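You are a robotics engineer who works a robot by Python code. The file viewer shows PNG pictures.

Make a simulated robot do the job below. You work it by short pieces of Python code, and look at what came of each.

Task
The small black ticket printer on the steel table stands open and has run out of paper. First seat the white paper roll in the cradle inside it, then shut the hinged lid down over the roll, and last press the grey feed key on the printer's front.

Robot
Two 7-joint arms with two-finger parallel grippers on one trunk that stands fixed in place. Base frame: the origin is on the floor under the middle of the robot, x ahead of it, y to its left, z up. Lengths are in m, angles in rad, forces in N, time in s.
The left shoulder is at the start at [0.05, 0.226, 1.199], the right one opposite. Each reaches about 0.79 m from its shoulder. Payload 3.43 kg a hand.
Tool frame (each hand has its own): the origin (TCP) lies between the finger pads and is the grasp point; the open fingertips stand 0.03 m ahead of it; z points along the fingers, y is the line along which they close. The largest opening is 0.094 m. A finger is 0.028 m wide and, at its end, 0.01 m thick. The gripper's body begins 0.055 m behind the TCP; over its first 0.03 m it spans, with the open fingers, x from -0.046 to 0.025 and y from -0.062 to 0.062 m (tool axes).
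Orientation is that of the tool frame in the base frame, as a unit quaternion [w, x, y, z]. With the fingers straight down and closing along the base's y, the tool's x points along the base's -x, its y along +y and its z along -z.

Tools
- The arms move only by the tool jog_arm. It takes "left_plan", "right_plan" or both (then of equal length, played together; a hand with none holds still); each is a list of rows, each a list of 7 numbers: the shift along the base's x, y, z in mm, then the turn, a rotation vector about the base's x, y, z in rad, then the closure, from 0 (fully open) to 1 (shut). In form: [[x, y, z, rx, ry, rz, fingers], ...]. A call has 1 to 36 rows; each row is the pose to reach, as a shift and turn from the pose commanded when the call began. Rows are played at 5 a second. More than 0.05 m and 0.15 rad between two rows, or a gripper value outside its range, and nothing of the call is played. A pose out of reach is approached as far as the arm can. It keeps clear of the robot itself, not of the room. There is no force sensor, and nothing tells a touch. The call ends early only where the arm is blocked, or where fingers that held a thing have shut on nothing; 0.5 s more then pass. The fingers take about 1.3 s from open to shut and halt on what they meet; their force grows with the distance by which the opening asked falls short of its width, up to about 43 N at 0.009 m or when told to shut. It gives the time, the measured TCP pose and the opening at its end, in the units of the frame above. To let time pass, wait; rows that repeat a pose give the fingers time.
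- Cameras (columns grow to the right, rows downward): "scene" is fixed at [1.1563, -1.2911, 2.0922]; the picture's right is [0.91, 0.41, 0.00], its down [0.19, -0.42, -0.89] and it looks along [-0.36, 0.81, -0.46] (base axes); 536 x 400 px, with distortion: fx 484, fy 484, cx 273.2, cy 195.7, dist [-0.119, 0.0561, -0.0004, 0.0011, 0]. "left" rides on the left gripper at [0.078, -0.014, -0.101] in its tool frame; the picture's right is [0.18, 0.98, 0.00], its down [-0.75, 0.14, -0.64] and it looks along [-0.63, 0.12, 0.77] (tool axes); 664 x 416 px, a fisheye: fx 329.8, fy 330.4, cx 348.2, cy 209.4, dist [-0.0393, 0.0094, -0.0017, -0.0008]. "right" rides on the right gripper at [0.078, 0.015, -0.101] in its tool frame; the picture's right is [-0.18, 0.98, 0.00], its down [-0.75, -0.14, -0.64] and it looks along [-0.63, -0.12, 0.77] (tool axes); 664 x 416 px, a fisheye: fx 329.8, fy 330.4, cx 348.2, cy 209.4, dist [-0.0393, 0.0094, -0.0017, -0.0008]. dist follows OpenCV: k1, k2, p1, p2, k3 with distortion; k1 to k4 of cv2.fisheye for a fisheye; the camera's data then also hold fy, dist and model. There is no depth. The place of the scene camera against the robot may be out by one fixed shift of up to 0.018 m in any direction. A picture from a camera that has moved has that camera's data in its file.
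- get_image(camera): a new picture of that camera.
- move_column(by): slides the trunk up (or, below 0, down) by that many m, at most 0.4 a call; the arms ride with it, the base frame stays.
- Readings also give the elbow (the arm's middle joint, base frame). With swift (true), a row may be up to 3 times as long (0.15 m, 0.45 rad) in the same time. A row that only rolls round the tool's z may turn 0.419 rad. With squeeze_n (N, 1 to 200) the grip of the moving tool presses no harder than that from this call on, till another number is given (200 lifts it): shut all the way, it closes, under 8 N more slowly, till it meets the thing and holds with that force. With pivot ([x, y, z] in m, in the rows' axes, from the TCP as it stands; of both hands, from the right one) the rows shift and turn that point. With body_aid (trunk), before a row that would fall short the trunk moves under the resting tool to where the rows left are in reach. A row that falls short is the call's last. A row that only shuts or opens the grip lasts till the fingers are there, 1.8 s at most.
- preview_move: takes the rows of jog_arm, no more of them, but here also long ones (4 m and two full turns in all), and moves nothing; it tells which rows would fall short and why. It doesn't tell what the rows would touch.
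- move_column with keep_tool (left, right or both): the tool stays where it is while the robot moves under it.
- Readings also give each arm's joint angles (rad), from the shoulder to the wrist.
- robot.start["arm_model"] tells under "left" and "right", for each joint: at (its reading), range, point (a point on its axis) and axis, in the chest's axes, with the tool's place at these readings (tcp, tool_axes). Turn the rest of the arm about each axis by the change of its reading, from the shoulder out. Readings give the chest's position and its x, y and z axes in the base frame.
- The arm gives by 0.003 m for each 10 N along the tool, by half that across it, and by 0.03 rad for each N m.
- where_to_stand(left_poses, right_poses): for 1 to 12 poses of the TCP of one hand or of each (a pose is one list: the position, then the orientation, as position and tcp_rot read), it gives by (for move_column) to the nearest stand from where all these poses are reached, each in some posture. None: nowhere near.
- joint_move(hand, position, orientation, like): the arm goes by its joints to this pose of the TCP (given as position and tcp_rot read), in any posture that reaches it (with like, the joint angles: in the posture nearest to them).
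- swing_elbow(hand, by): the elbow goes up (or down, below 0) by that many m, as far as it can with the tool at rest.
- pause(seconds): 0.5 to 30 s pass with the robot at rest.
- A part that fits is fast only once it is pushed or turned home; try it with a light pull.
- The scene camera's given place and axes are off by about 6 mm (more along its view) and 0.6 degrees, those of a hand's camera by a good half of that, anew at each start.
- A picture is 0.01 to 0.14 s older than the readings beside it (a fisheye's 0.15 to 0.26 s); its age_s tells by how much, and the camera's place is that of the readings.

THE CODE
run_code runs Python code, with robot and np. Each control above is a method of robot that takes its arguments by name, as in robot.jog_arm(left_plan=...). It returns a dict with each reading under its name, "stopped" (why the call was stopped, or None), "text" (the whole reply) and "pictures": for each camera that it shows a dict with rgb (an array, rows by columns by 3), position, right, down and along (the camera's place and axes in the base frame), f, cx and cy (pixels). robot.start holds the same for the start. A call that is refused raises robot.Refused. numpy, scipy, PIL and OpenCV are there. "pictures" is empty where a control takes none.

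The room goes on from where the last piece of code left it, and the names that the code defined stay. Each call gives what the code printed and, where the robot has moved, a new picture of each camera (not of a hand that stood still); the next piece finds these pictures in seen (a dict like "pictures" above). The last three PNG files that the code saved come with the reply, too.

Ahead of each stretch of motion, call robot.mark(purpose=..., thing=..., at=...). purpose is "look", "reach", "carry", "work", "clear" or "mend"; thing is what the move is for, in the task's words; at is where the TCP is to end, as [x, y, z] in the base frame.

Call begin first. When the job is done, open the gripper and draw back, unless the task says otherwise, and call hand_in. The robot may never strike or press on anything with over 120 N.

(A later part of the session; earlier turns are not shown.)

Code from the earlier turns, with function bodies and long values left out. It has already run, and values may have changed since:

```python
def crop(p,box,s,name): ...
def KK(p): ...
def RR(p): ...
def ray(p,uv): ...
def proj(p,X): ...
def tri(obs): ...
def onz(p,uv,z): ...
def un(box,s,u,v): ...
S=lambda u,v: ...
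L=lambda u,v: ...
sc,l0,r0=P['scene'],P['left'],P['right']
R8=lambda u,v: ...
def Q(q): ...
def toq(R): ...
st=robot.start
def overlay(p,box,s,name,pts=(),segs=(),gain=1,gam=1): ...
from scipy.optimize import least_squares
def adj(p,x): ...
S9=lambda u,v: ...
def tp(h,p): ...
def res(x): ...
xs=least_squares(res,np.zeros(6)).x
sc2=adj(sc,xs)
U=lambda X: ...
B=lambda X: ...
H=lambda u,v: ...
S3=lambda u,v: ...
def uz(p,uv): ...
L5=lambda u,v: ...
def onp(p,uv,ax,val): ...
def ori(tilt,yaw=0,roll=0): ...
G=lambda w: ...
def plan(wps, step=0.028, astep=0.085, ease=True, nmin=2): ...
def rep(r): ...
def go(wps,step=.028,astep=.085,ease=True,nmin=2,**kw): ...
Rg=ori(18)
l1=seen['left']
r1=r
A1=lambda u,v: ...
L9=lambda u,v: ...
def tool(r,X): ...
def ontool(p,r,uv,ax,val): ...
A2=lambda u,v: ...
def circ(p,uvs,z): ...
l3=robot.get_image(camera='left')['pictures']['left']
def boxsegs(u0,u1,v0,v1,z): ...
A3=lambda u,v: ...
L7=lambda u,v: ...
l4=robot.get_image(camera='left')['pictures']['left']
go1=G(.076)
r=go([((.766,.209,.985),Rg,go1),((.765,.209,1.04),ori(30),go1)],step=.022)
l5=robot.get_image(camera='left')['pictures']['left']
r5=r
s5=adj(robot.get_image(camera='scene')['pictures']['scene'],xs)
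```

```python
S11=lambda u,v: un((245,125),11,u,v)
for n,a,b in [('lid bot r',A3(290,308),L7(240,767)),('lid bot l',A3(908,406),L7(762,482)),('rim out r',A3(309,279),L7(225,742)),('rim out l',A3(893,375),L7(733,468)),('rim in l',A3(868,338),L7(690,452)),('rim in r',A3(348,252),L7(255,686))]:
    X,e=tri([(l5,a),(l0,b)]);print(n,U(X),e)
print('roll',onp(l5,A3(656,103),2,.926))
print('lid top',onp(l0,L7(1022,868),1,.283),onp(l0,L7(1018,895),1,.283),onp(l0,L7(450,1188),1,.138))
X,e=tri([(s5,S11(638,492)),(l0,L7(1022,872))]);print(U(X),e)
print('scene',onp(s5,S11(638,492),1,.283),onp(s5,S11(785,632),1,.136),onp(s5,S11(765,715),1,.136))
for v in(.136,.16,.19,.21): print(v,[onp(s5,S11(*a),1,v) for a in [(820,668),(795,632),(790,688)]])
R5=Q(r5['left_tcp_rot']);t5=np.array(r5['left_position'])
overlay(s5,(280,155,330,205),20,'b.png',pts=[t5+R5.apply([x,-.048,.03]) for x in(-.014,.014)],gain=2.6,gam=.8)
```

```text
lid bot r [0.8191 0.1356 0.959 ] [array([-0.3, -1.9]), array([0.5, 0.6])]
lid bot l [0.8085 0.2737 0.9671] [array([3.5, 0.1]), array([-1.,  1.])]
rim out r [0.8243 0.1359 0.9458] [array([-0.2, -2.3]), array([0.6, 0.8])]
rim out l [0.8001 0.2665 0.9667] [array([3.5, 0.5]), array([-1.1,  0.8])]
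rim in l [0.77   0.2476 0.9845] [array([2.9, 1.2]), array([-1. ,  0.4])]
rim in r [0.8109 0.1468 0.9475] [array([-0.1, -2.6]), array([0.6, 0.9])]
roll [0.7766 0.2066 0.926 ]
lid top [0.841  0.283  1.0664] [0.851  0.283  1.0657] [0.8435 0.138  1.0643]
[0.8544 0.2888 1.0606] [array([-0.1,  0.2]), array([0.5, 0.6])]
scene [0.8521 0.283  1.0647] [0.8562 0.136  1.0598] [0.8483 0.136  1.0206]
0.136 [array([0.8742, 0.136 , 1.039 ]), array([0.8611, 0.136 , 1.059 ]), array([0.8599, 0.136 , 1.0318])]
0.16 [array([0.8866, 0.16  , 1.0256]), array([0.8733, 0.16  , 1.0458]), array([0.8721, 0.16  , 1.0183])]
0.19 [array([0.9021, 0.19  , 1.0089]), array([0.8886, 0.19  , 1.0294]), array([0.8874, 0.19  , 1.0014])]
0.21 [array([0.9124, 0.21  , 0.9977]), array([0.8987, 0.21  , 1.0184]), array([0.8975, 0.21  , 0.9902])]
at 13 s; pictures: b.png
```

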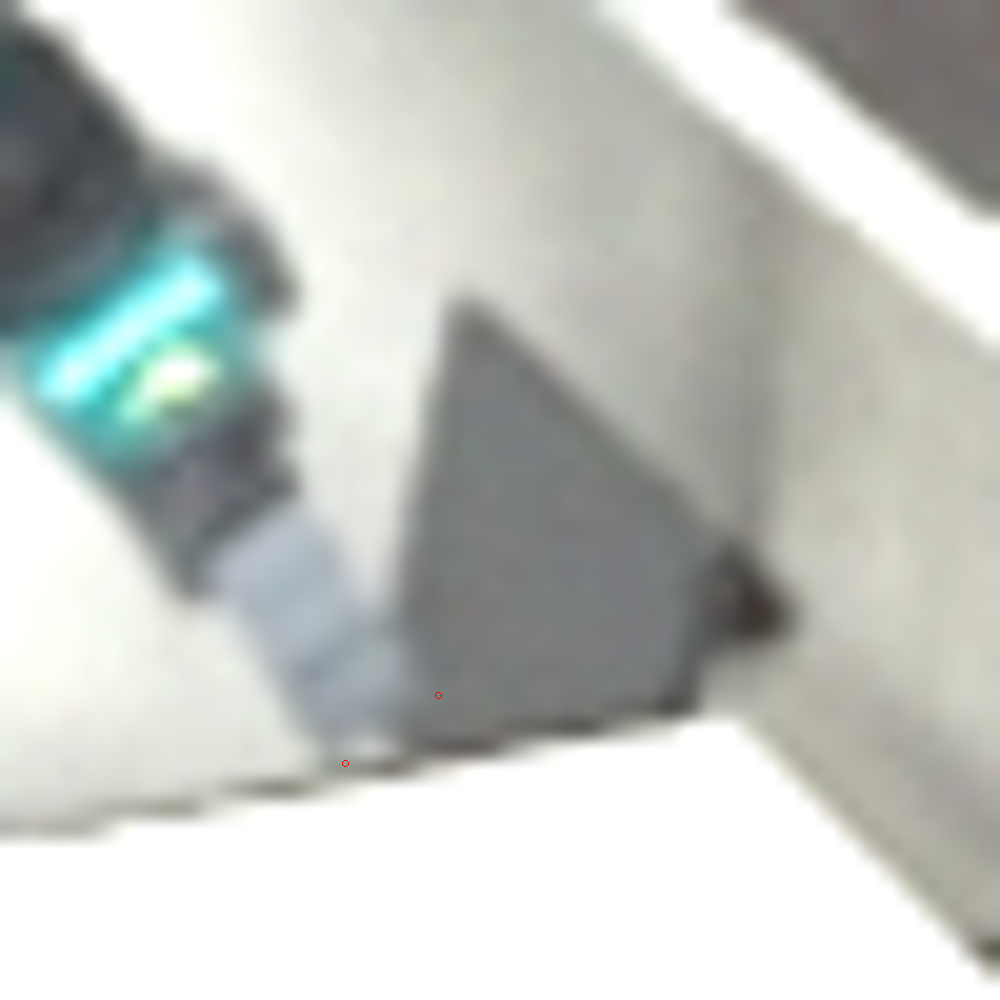

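```python
for z in(.93,.935,.94,.945,.95,.955):
    a,b,c,d=[onp(l5,A3(*x),2,z) for x in[(290,308),(908,406),(309,279),(893,375)]];print(z,'lid',a,b,round(b[1]-a[1],4),'rim',c,d,round(d[1]-c[1],4))
for z in(.935,.945,.955):
    a,b,c,d=[onp(l0,L7(*x),2,z) for x in[(240,767),(762,482),(225,742),(733,468)]];print(z,'lid',a,b,round(b[1]-a[1],4),'rim',c,d,round(d[1]-c[1],4))
Rl=ori(50)
def arc(th,Hh=(.8367,.947),Lr=.117,off=(.003,.016)):
    t=np.radians(th);return (Hh[0]-Lr*np.cos(t)+off[0],.209,Hh[1]+Lr*np.sin(t)+off[1])
hook=[((.783,.209,1.092),ori(47),0),((.832,.209,1.109),Rl,0),((.866,.209,1.081),Rl,0)]
rows,_=plan(hook+[(arc(t),Rl,0) for t in(90,75,60,45,30,15,0)],step=.02)
print(len(rows),robot.preview_move(left_plan=rows)['text'])
```

```text
0.93 lid [0.8602 0.1225 0.93  ] [0.8588 0.2953 0.93  ] 0.1727 rim [0.8466 0.1294 0.93  ] [0.8465 0.2855 0.93  ] 0.1561
0.935 lid [0.8534 0.1248 0.935 ] [0.8521 0.2921 0.935 ] 0.1673 rim [0.8403 0.1314 0.935 ] [0.8402 0.2826 0.935 ] 0.1511
0.94 lid [0.8467 0.127  0.94  ] [0.8455 0.2889 0.94  ] 0.1618 rim [0.834  0.1335 0.94  ] [0.834  0.2797 0.94  ] 0.1462
0.945 lid [0.84   0.1293 0.945 ] [0.8388 0.2857 0.945 ] 0.1564 rim [0.8278 0.1355 0.945 ] [0.8277 0.2768 0.945 ] 0.1413
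0.95 lid [0.8333 0.1315 0.95  ] [0.8321 0.2824 0.95  ] 0.1509 rim [0.8215 0.1375 0.95  ] [0.8214 0.2739 0.95  ] 0.1364
0.955 lid [0.8266 0.1338 0.955 ] [0.8254 0.2792 0.955 ] 0.1455 rim [0.8152 0.1396 0.955 ] [0.8151 0.271  0.955 ] 0.1314
0.935 lid [0.8435 0.1381 0.935 ] [0.8428 0.2931 0.935 ] 0.155 rim [0.8334 0.1366 0.935 ] [0.8335 0.285  0.935 ] 0.1483
0.945 lid [0.8325 0.1368 0.945 ] [0.8318 0.2877 0.945 ] 0.1509 rim [0.8228 0.1355 0.945 ] [0.8228 0.2798 0.945 ] 0.1444
0.955 lid [0.8216 0.1356 0.955 ] [0.8209 0.2824 0.955 ] 0.1468 rim [0.8121 0.1343 0.955 ] [0.8121 0.2747 0.955 ] 0.1404
19 every row is in reach
at 13 s; pictures: scene
```

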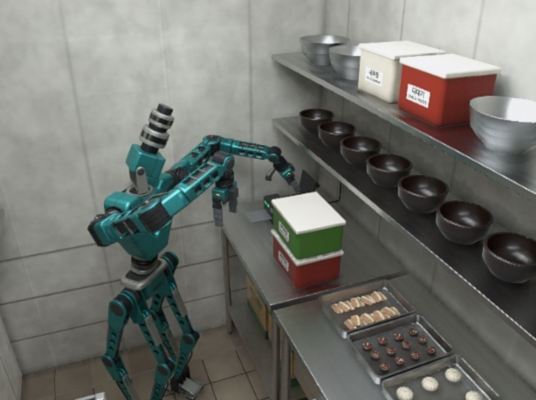

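```python
robot.mark(purpose='reach',thing='hinged lid',at=B([.867,.209,1.082]).tolist())
hook[-1]=((.867,.209,1.082),Rl,0)
r=go(hook,step=.016)
l6=robot.get_image(camera='left')['pictures']['left'];r6=r
s6=adj(robot.get_image(camera='scene')['pictures']['scene'],xs)
overlay(l6,(140,0,560,310),3,'a.png',segs=[(B([.842,.135,1.065]),B([.842,.281,1.065]))],gain=2.2,gam=.7)
overlay(s6,(245,125,345,225),11,'b.png',gain=2,gam=.8)
```

```text
stopped None t 15.2 tcp [0.8683 0.2102 1.0811] cmd [0.867 0.209 1.082] w 0.0938 elbow [0.4402 0.2942 1.1513] q [0.621, 1.358, -0.309, 1.077, 0.923, -0.951, 0.433] chest [0.0001, -0.0004, 1.1996] roterr [ 0.0033 -0.     -0.0004]
at 15 s; pictures: scene, left, a.png, b.png
```

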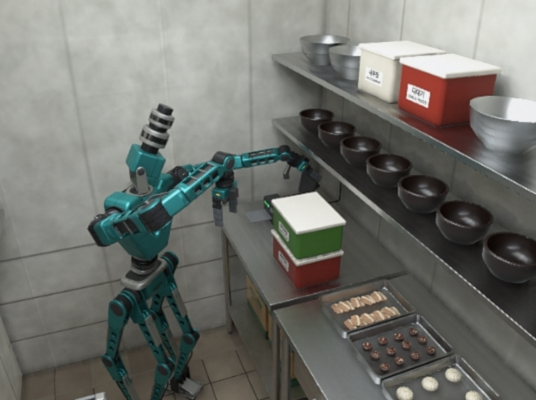

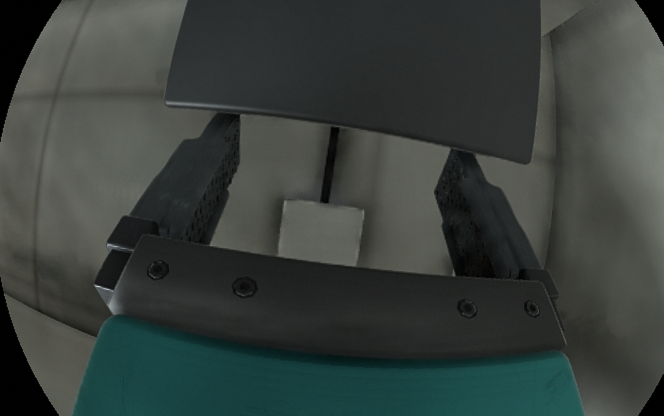

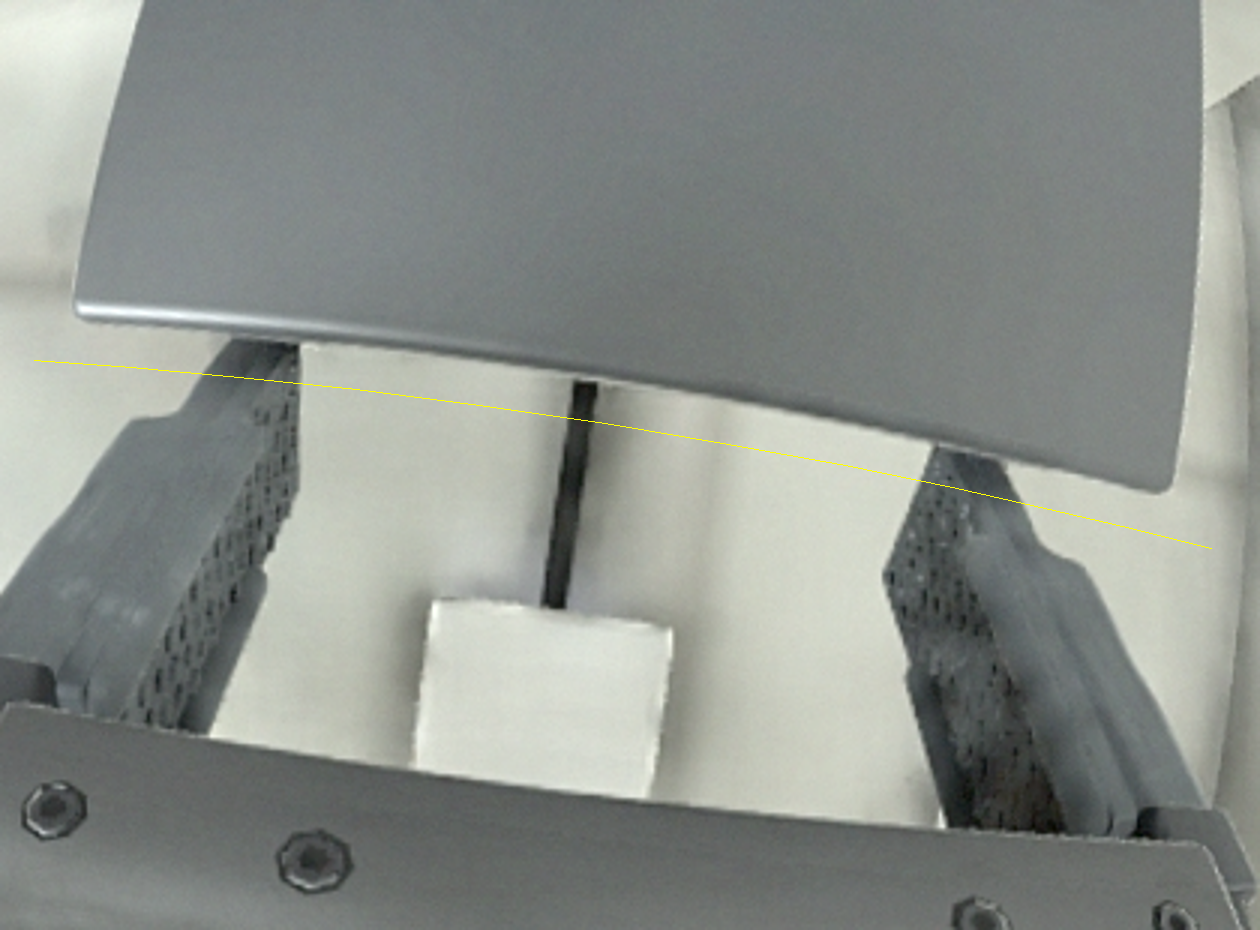

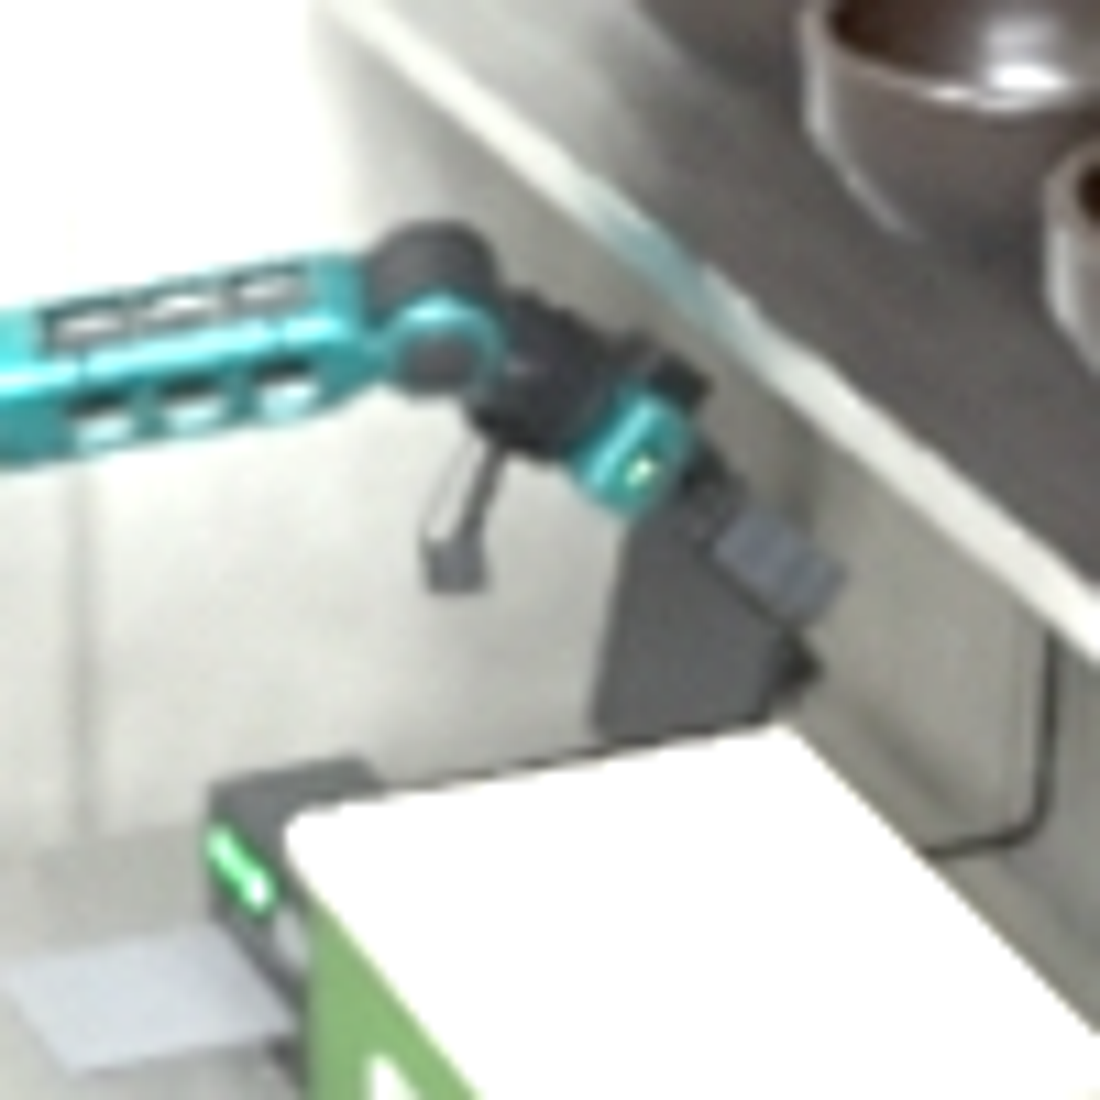

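```python
for z in(1.05,1.053,1.056,1.06):
    a,b=onp(l6,A3(73,305),2,z),onp(l6,A3(1176,476),2,z);c,d=onp(l6,A3(84,323),2,z),onp(l6,A3(1163,493),2,z);print(z,a,b,b[1]-a[1],c,d)
X,e=tri([(l6,A3(1176,476)),(l0,L7(1022,868))]);print(U(X),e)
X,e=tri([(l6,A3(1165,493)),(l0,L7(1018,893))]);print(U(X),e)
```

```text
1.05 [0.8711 0.1225 1.05  ] [0.8653 0.2921 1.05  ] 0.16963873809727442 [0.8815 0.1197 1.05  ] [0.8776 0.2989 1.05  ]
1.053 [0.8604 0.1284 1.053 ] [0.8551 0.2841 1.053 ] 0.15573392349913762 [0.8699 0.1259 1.053 ] [0.8664 0.2904 1.053 ]
1.056 [0.8497 0.1343 1.056 ] [0.8448 0.2761 1.056 ] 0.14182910890099987 [0.8583 0.132  1.056 ] [0.8551 0.2818 1.056 ]
1.06 [0.8354 0.1422 1.06  ] [0.8312 0.2655 1.06  ] 0.12328935610348352 [0.8429 0.1402 1.06  ] [0.8401 0.2704 1.06  ]
[0.872  0.2975 1.048 ] [array([ 0.1, -0.1]), array([-0.,  0.])]
[0.8713 0.2935 1.0524] [array([-1.7,  1.1]), array([ 0.1, -0.7])]
at 15 s; pictures: none, as the robot has not moved
```

```python
arc2=lambda t: arc(t,(.838,.948),.110)
robot.mark(purpose='work',thing='hinged lid',at=B(arc2(50)).tolist())
r=go([(arc2(t),Rl,0) for t in(101,90,77,64,50)],step=.011)
l7=robot.get_image(camera='left')['pictures']['left'];r7=r
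s7=adj(robot.get_image(camera='scene')['pictures']['scene'],xs)
overlay(l7,(120,0,580,310),3,'a.png',gain=2.2,gam=.7)
overlay(s7,(245,125,345,225),11,'b.png',gain=2,gam=.8)
```

```text
stopped None t 17.5 tcp [0.7707 0.2092 1.0482] cmd [0.7703 0.209  1.0483] w 0.0938 elbow [0.391  0.3417 1.2878] q [0.342, 1.913, -0.796, 1.632, 0.965, -0.557, 1.251] chest [-0.0002, -0.0007, 1.1996] roterr [ 0.0031 -0.0021 -0.0031]
at 18 s; pictures: scene, left, a.png, b.png
```

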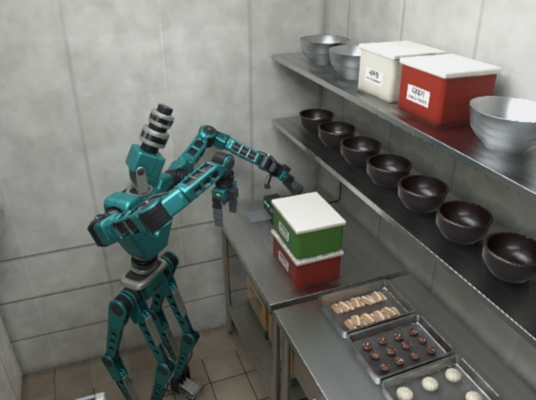

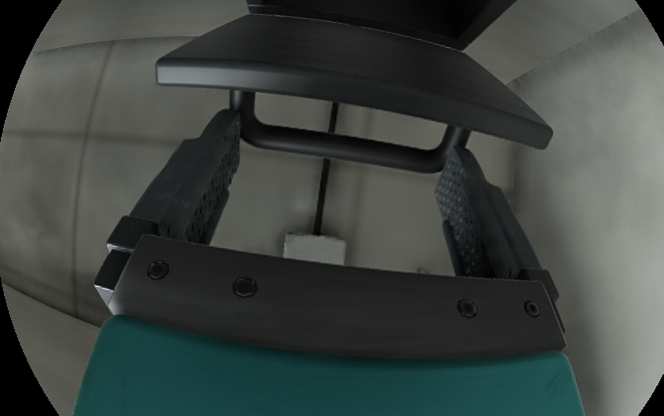

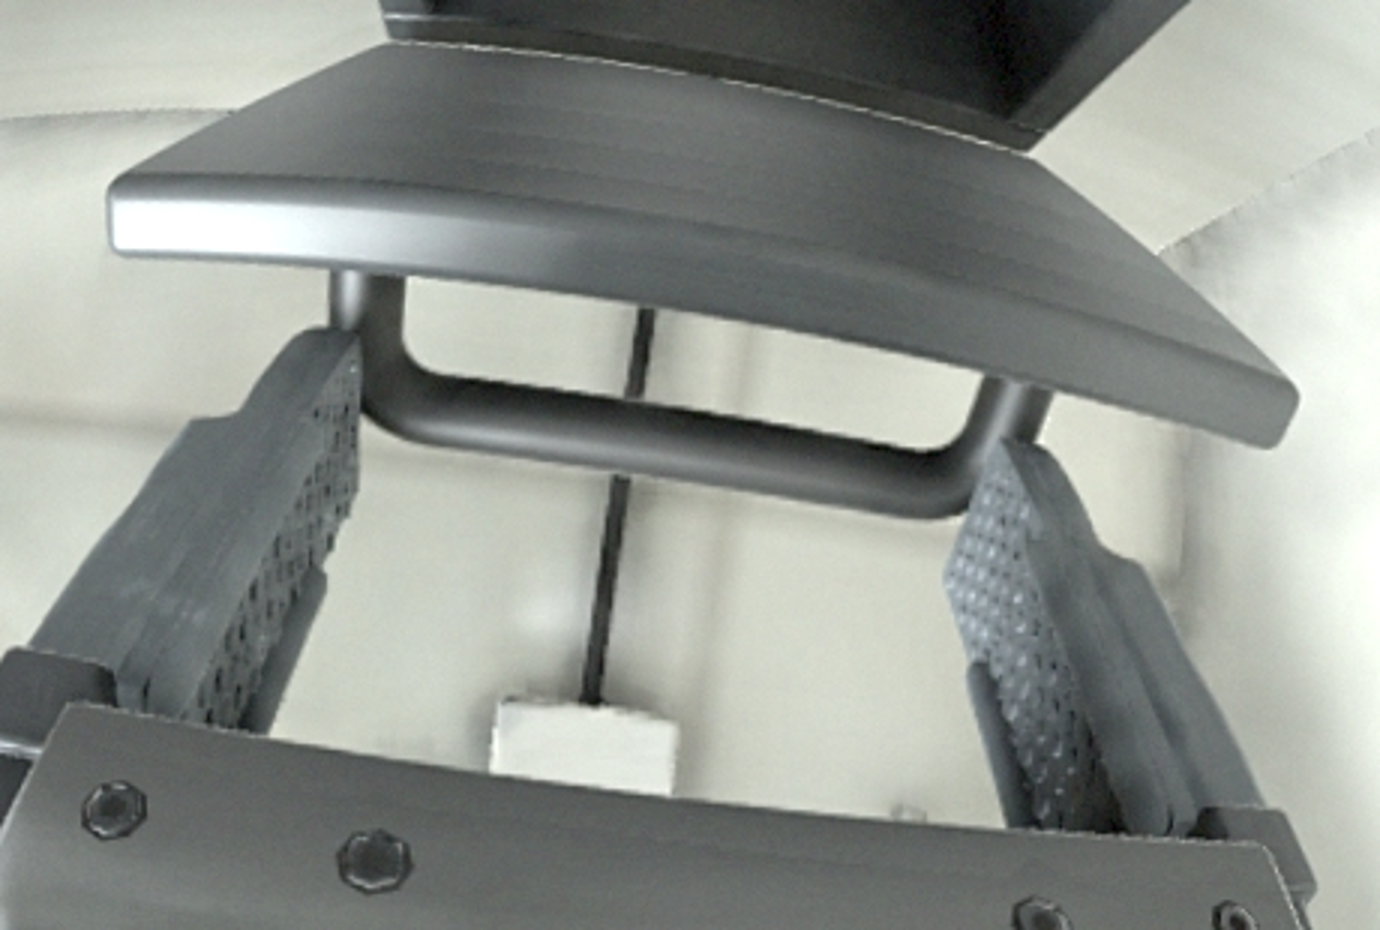

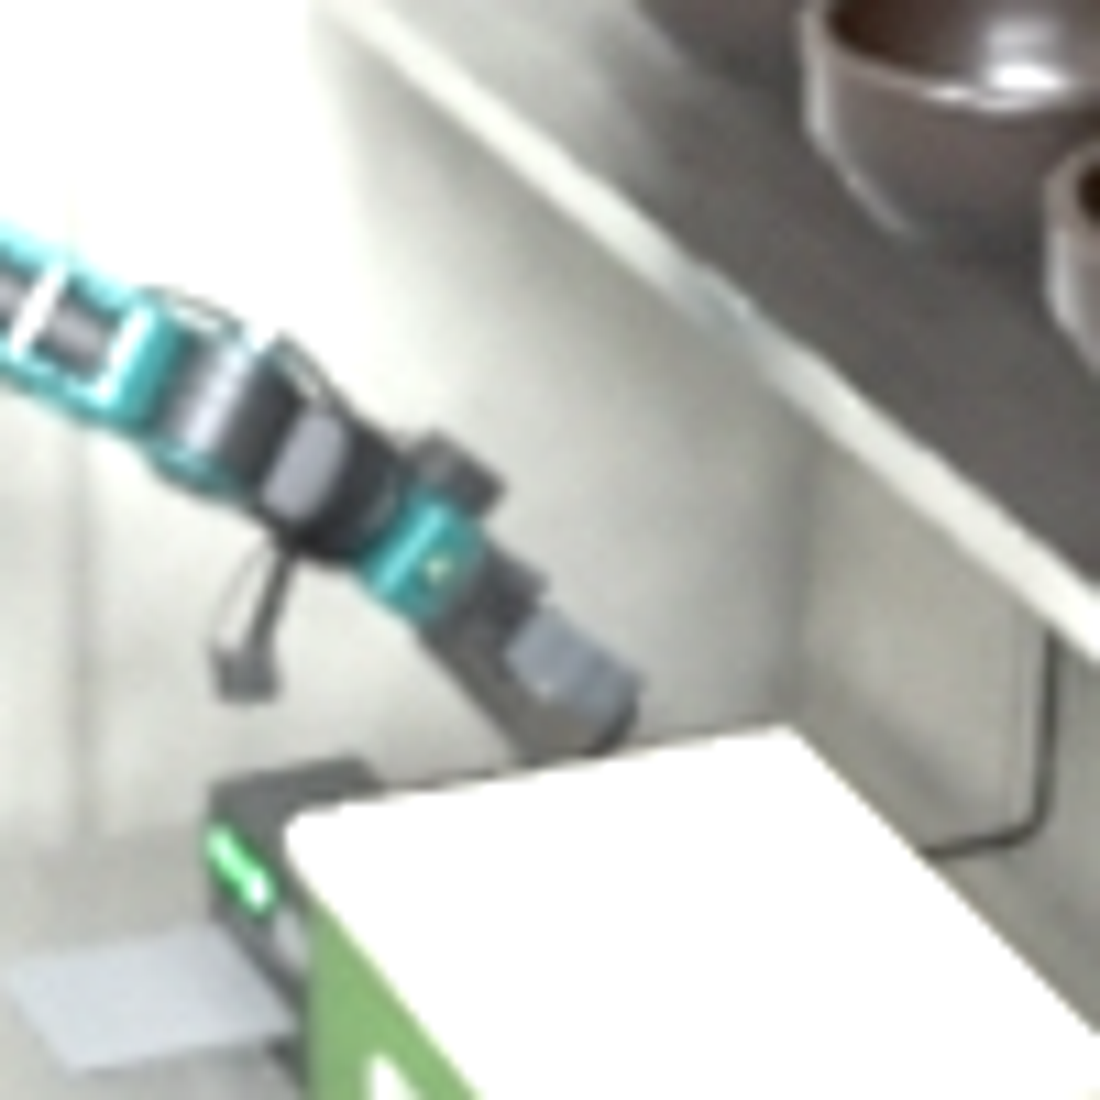

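```python
A7=lambda u,v: un((120,0),3,u,v)
def bywidth(p,a,b,w):
    o,d1=uz(p,a);_,d2=uz(p,b)
    s=least_squares(lambda t:(d2*t[1]-d1*t[0])-np.array([0,w,0]),[.15,.15]);return o+d1*s.x[0],o+d2*s.x[1]
print('edge outer',bywidth(l7,A7(107,254),A7(1283,452),.146))
print('edge inner',bywidth(l7,A7(107,185),A7(1303,390),.146))
print('hinge inner',bywidth(l7,A7(385,43),A7(1030,155),.146))
print('rim',bywidth(l7,A7(385,38),A7(1030,151),.146))
for w in(.09,.1,.11,.12):
    print(w,'posts',bywidth(l7,A7(367,275),A7(1016,385),w),'bar',bywidth(l7,A7(372,403),A7(975,490),w))
R7=Q(r7['left_tcp_rot']);t7=np.array(r7['left_position'])
print([U(t7+R7.apply([x,.047,.03])) for x in(.014,-.014)])
print('tips',bywidth(l7,A7(360,333),A7(1000,437),.098))
```

```text
edge outer (array([0.7417, 0.1345, 1.0189]), array([0.7416, 0.2805, 1.0184]))
edge inner (array([0.7375, 0.1341, 1.0118]), array([0.7371, 0.2801, 1.0108]))
hinge inner (array([0.8285, 0.1336, 0.9347]), array([0.8279, 0.2795, 0.9338]))
rim (array([0.8279, 0.1334, 0.9336]), array([0.8275, 0.2793, 0.933 ]))
0.09 posts (array([0.7663, 0.1608, 1.0115]), array([0.7662, 0.2508, 1.0114])) bar (array([0.7805, 0.1617, 1.0261]), array([0.7803, 0.2517, 1.0248]))
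0.1 posts (array([0.78  , 0.157 , 1.0069]), array([0.78  , 0.257 , 1.0069])) bar (array([0.7959, 0.158 , 1.0231]), array([0.7956, 0.258 , 1.0217]))
0.11 posts (array([0.7938, 0.1532, 1.0023]), array([0.7938, 0.2632, 1.0023])) bar (array([0.8112, 0.1544, 1.0202]), array([0.8109, 0.2643, 1.0186]))
0.12 posts (array([0.8076, 0.1494, 0.9978]), array([0.8076, 0.2694, 0.9977])) bar (array([0.8266, 0.1507, 1.0172]), array([0.8262, 0.2707, 1.0155]))
[array([0.785 , 0.2561, 1.0183]), array([0.8029, 0.2561, 1.0398])]
tips (array([0.7814, 0.1575, 1.0156]), array([0.7814, 0.2555, 1.0155]))
at 18 s; pictures: none, as the robot has not moved
```

```python
def bar(al,phi=50,back=.036):
    a=np.radians(al);f=np.radians(phi)
    return (.835-.0945*np.cos(a)-back*np.sin(f),.209,.938+.0945*np.sin(a)+back*np.cos(f))
print(bar(67))
robot.mark(purpose='work',thing='hinged lid',at=B(bar(28)).tolist())
r=go([(bar(55),Rl,.35),(bar(42),Rl,.7),(bar(28),Rl,1)],step=.007)
l8=robot.get_image(camera='left')['pictures']['left'];r8=r
s8=adj(robot.get_image(camera='scene')['pictures']['scene'],xs)
overlay(l8,(120,0,580,310),3,'a.png',gain=2.2,gam=.7)
overlay(s8,(245,125,345,225),11,'b.png',gain=2,gam=.8)
```

```text
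(np.float64(0.7704983084054804), 0.209, np.float64(1.048128062599971))
stopped None t 20.0 tcp [0.7237 0.2083 1.006 ] cmd [0.724  0.209  1.0055] w 0.05 elbow [0.3743 0.3548 1.2851] q [0.473, 1.937, -1.042, 1.817, 0.641, -0.565, 1.59] chest [-0.0001, -0.0006, 1.1996] roterr [ 0.0008 -0.001   0.0005]
at 20 s; pictures: scene, left, a.png, b.png
```

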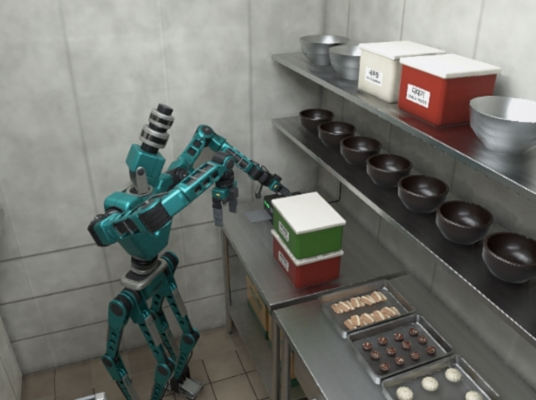

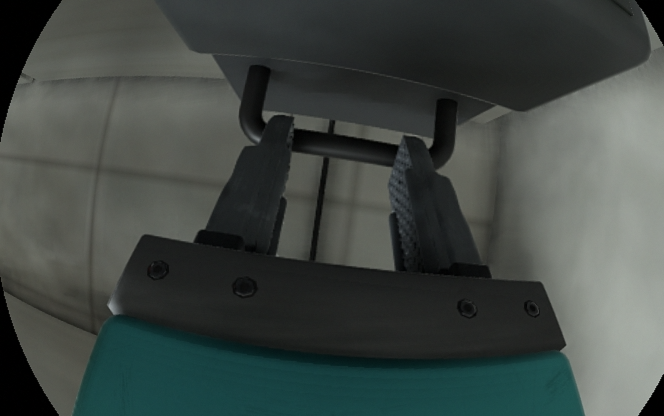

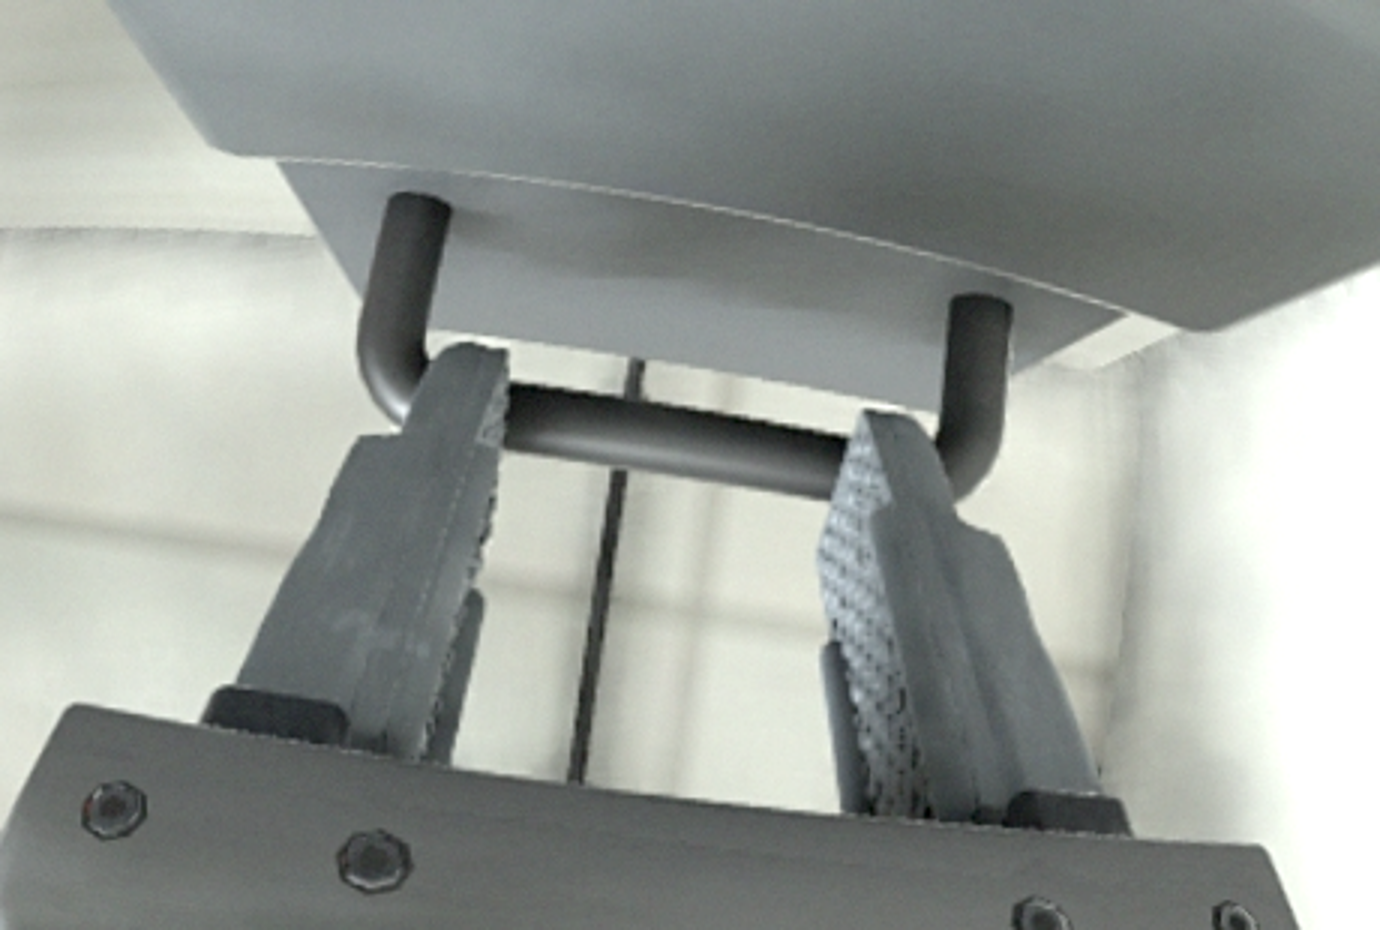

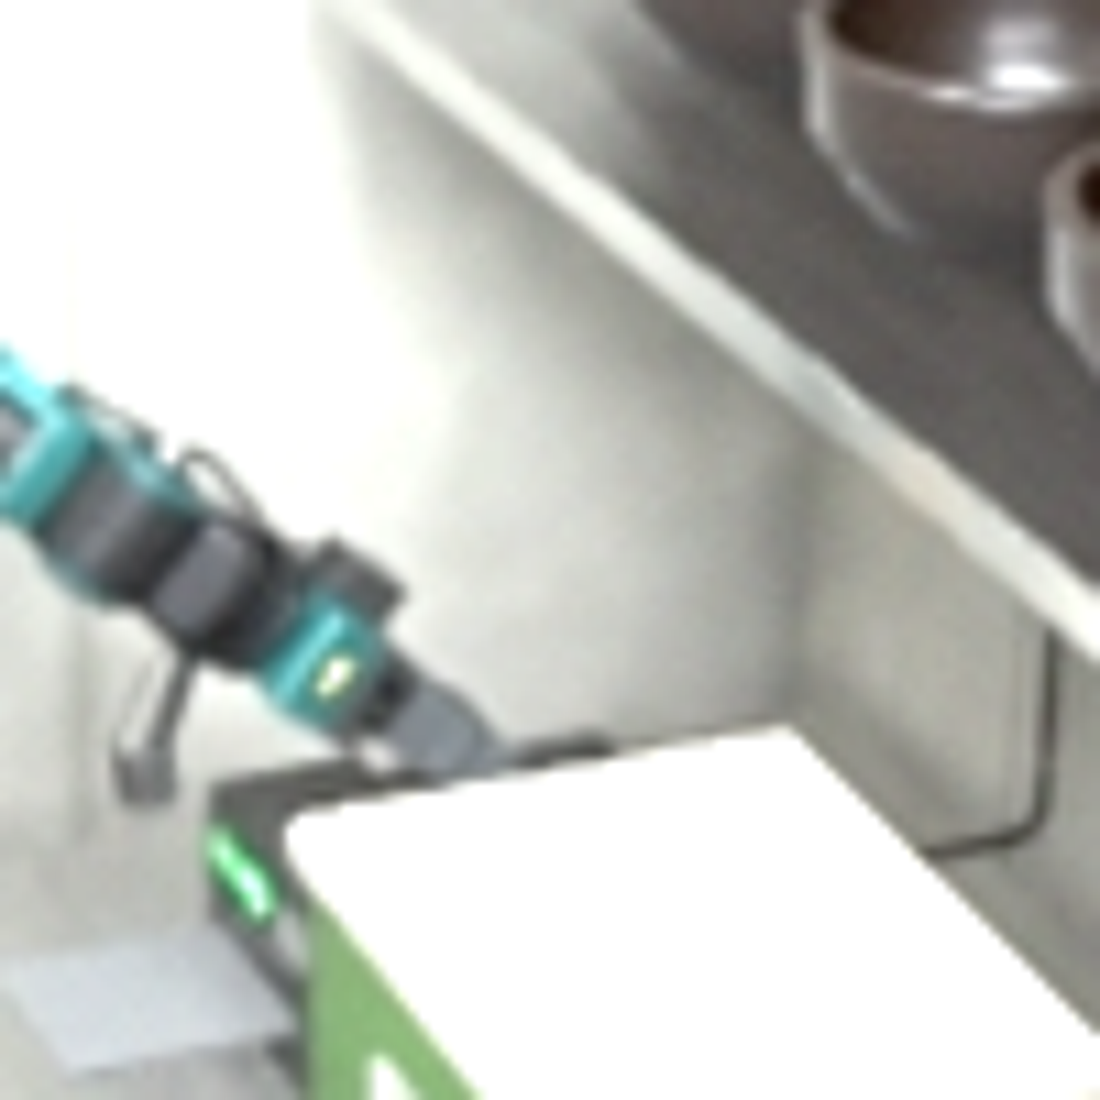

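```python
print('side edges',onp(l8,A7(277,162),1,.134),onp(l8,A7(360,298),1,.134),onp(l8,A7(1126,316),1,.280),onp(l8,A7(1012,376),1,.280))
def edge_dir(p,a,b):
    n=np.cross(uz(p,a)[1],uz(p,b)[1]);d=np.cross(n,[0,1,0]);d/=np.linalg.norm(d)*np.sign(d[0]);return np.degrees(np.arctan2(-d[2],d[0]))
print(edge_dir(l8,A7(277,162),A7(360,298)),edge_dir(l8,A7(1126,316),A7(1012,376)))
for w in(.094,.097,.1,.103): print(w,'post base',bywidth(l8,A7(420,205),A7(981,304),w),'bar',bywidth(l8,A7(387,400),A7(972,478),w))
print('back edge',onp(l8,A7(640,360),0,.835),'block',bywidth(l8,A7(215,153),A7(1215,335),.146))
```

```text
side edges [0.7416 0.134  0.9445] [0.8146 0.134  0.9445] [0.742  0.28   0.9444] [0.7909 0.28   0.9442]
0.03028565030911747 0.23871117860006494
0.094 post base (array([0.7459, 0.1591, 0.9486]), array([0.7458, 0.2531, 0.9484])) bar (array([0.7471, 0.1605, 0.9814]), array([0.7465, 0.2544, 0.9787]))
0.097 post base (array([0.7506, 0.158 , 0.9466]), array([0.7505, 0.255 , 0.9464])) bar (array([0.7518, 0.1595, 0.9805]), array([0.7512, 0.2564, 0.9776]))
0.1 post base (array([0.7553, 0.1569, 0.9446]), array([0.7552, 0.2569, 0.9444])) bar (array([0.7566, 0.1584, 0.9795]), array([0.7559, 0.2583, 0.9766]))
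0.103 post base (array([0.7601, 0.1558, 0.9426]), array([0.76  , 0.2588, 0.9424])) bar (array([0.7613, 0.1573, 0.9786]), array([0.7607, 0.2602, 0.9755]))
back edge [0.835  0.2013 0.9449] block (array([0.7159, 0.1348, 0.9554]), array([0.7156, 0.2808, 0.9549]))
at 20 s; pictures: none, as the robot has not moved
```

```python
print('block edges',edge_dir(l8,A7(110,0),A7(205,140)),edge_dir(l8,A7(1378,266),A7(1235,326)))
obs=[(l5,A3(1060,560)),(l6,A3(1252,450)),(l7,A7(1183,500)),(l8,A7(1132,480)),(s8,S11(800,560)),(sc2,S3(968,80))]
Am=[];bm=[]
for p,uv in obs:
    o,d=uz(p,uv);n=np.array([-d[1],d[0]]);n/=np.linalg.norm(n);Am.append(n);bm.append(n@o[:2])
x=np.linalg.lstsq(np.array(Am),np.array(bm),rcond=None)[0];print('wall corner',x,np.array(Am)@x-bm)
Rk=ori(48,12)
def keypose(u,R=Rk,v=.163,z=.936): return tuple(np.array([u,v,z])-U(R.apply([-.014,-.004,.03])))
print(keypose(.61),keypose(.632))
tokey=[((.65,.188,1.012),ori(49,5),1),((.587,.166,.985),Rk,1),(keypose(.612),Rk,1)]
rows,_=plan(tokey,step=.02);print(len(rows),robot.preview_move(left_plan=rows)['text'])
```

```text
block edges -0.6719161186718586 0.04208571222960574
wall corner [1.0209 0.4558] [ 0.0004  0.0023 -0.002  -0.0001  0.0035 -0.0041]
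(np.float64(0.5781980744349506), np.float64(0.16032965442686725), np.float64(0.9456698906340822)) (np.float64(0.6001980744349507), np.float64(0.16032965442686725), np.float64(0.9456698906340822))
10 every row is in reach
at 22 s; pictures: scene, left
```

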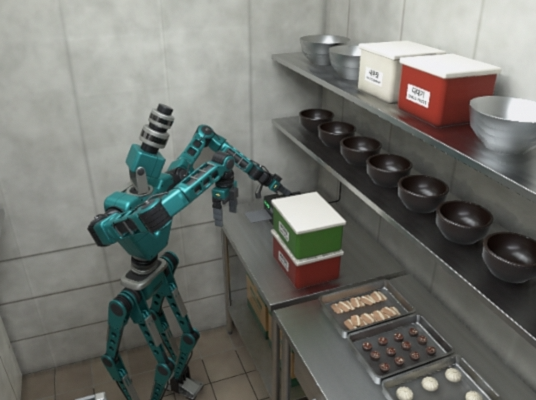

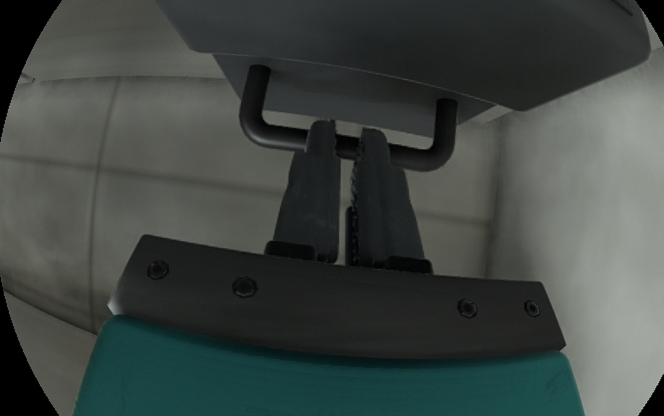

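```python
robot.mark(purpose='reach',thing='grey feed key',at=B(keypose(.612)).tolist())
r=go(tokey,step=.02)
l9=robot.get_image(camera='left')['pictures']['left'];r9=r
kc=[B(x) for x in[(.632,.147,.927),(.632,.178,.927),(.632,.178,.944),(.632,.147,.944)]]
R9=Q(r['left_tcp_rot']);t9=np.array(r['left_position'])
overlay(l9,(200,0,560,240),4,'a.png',segs=[(kc[i],kc[(i+1)%4]) for i in range(4)],pts=[t9+R9.apply([x,0,.03]) for x in(-.014,.014)]+[t9+R9.apply([-.014,0,.03])+B([.02,0,0])],gain=1.8,gam=.7)
```

```text
stopped None t 24.6 tcp [0.5789 0.1597 0.9464] cmd [0.5802 0.1603 0.9457] w 0.0 elbow [0.3827 0.3533 1.2585] q [0.524, 1.85, -1.225, 2.321, 0.325, -1.18, 2.121] chest [-0.0001, -0.0006, 1.1996] roterr [-0.0019 -0.0011 -0.0058]
at 25 s; pictures: scene, left, a.png
```

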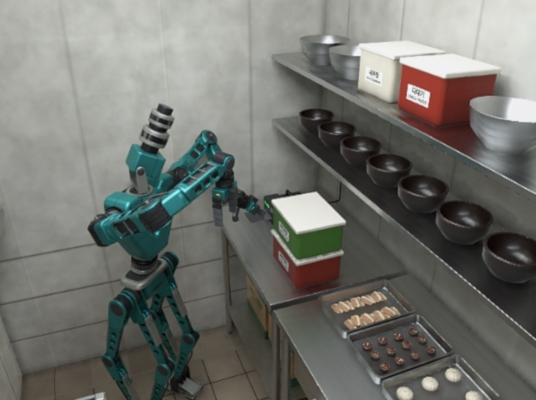

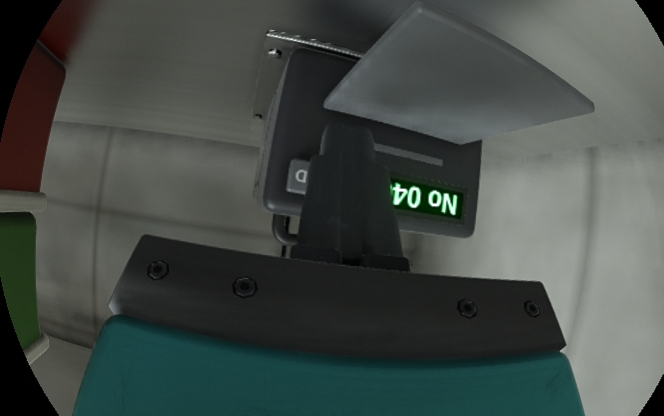

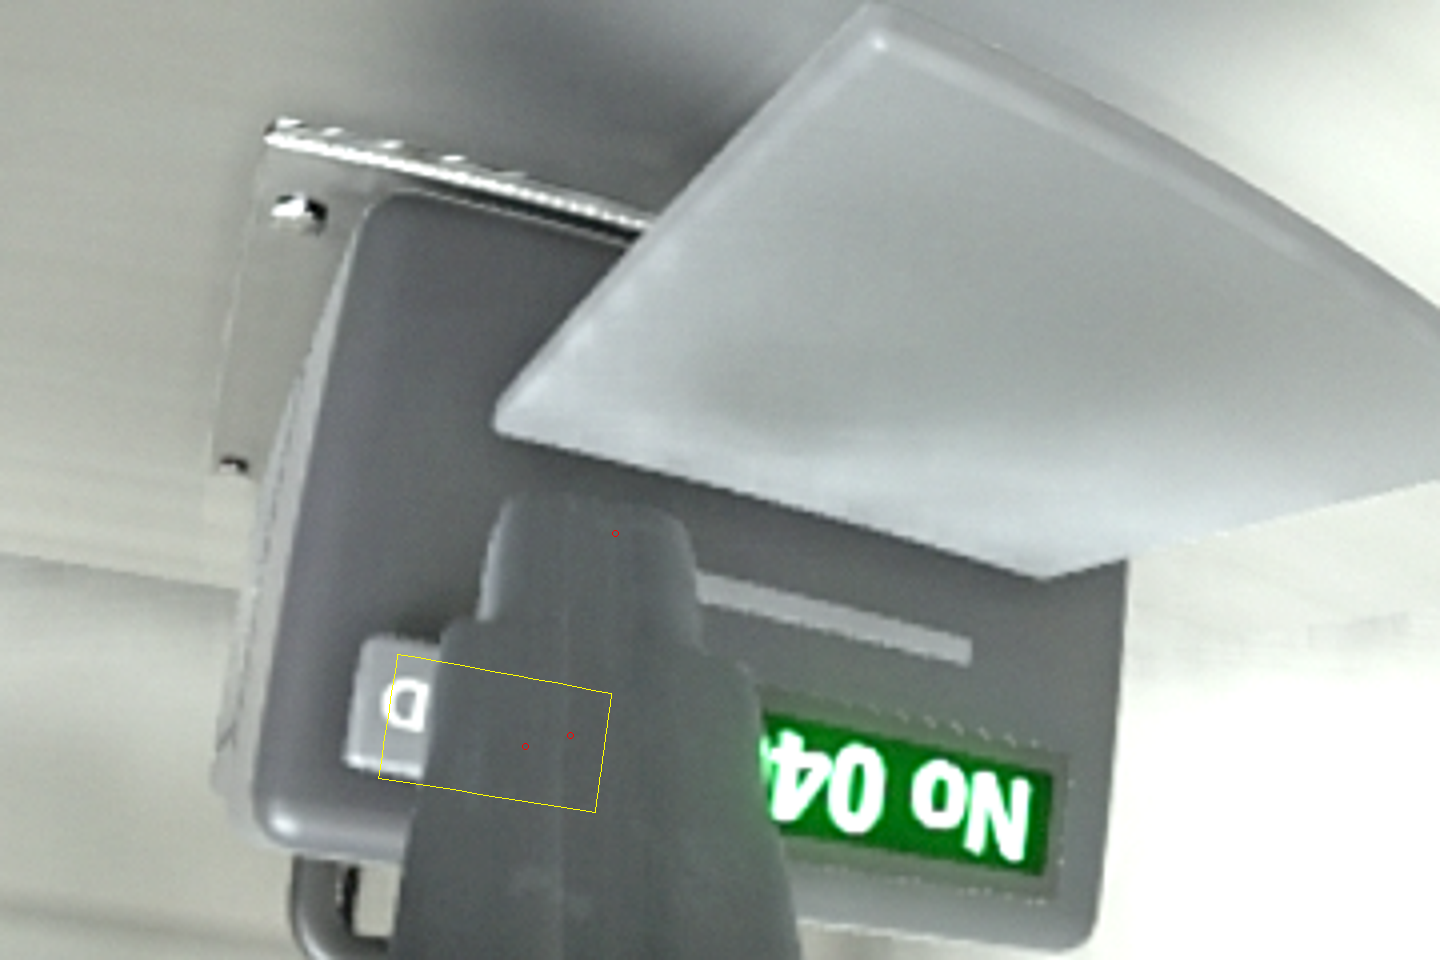

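```python
A9=lambda u,v: un((200,0),4,u,v)
# refine the hand camera's mount from all views
views={0:(l0,st),1:(l1,r1),9:(l9,r9)}
feats={'D':{9:A9(405,703),1:A1(492,840),0:L9(447,508)},'keybr':{9:A9(362,633),1:A1(452,797),0:L9(393,513)},'trayroot':{9:A9(493,430),1:A1(509,668),0:L9(408,418)},'trayrootl':{9:A9(1045,579),1:A1(930,745),0:L9(920,152)},'s1':{9:A9(299,214),1:A1(320,562),0:L9(198,530)},'s2':{9:A9(232,467),1:A1(224,897),0:L(473,692)},'dbl':{9:A9(1053,768),1:A1(980,877),0:L9(1052,197)},'dtl':{9:A9(1043,877),1:A1(998,953),0:L9(1105,232)},'roll':{1:A1(260,410),0:L(194,278)}}
def cal(i,x):
    p,rr=views[i];R=Q(rr['left_tcp_rot']);return adj(p,np.r_[R.apply(x[:3]),R.apply(x[3:6])])
def res2(x):
    cs={i:cal(i,x) for i in views};out=[x[:3]/.0025,x[3:]/.005]
    for f in feats.values():
        ob=[(cs[i],uv) for i,uv in f.items()];X,_=tri(ob);out+=[(proj(p,X)[0]-uv)/.7 for p,uv in ob]
    return np.concatenate(out)
s=least_squares(res2,np.zeros(6),x_scale=.003,diff_step=None);xc=s.x;print(xc,s.cost)
for n,f in feats.items():
    X,e=tri([(cal(i,xc),uv) for i,uv in f.items()]);print(n,U(X),np.abs(e).max())
print(ontool(cal(9,xc),r9,A9(590,497),0,.014),ontool(cal(1,xc),r1,A1(568,725),0,-.014),ontool(cal(1,xc),r1,(252,164),0,-.014))
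```

```text
[-0.0078  0.0003  0.0033 -0.007   0.0076  0.0101] 25.321059357878223
D [0.6354 0.1503 0.9363] 0.8
keybr [0.6366 0.1437 0.9279] 0.9
trayroot [0.6411 0.1578 0.8941] 0.3
trayrootl [0.6415 0.2566 0.8945] 0.6
s1 [0.6593 0.1235 0.8568] 1.0
s2 [0.8197 0.1235 0.8535] 1.7
dbl [0.642  0.2621 0.9266] 1.1
dtl [0.6403 0.2605 0.9453] 1.0
roll [0.5743 0.0999 0.9117] 0.5
[ 0.014  -0.0036  0.0271] [-0.014   0.0369  0.025 ] [-0.014  -0.0429  0.0276]
at 25 s; pictures: none, as the robot has not moved
```

```python
robot.mark(purpose='work',thing='grey feed key',at=B(keypose(.641,v=.162)).tolist())
r=go([(keypose(.641,v=.162),Rk,1)],step=.006)
l10=robot.get_image(camera='left')['pictures']['left'];r10=r
overlay(l10,(200,0,560,240),4,'a.png',gain=1.8,gam=.7)
```

```text
stopped None t 26.0 tcp [0.6078 0.1594 0.9456] cmd [0.6092 0.1593 0.9457] w 0.0 elbow [0.3921 0.3532 1.25  ] q [0.534, 1.817, -1.183, 2.217, 0.387, -1.127, 2.037] chest [-0.0009, 0.0008, 1.1983] roterr [-0.0028  0.0047  0.    ]
at 26 s; pictures: scene, left, a.png
```

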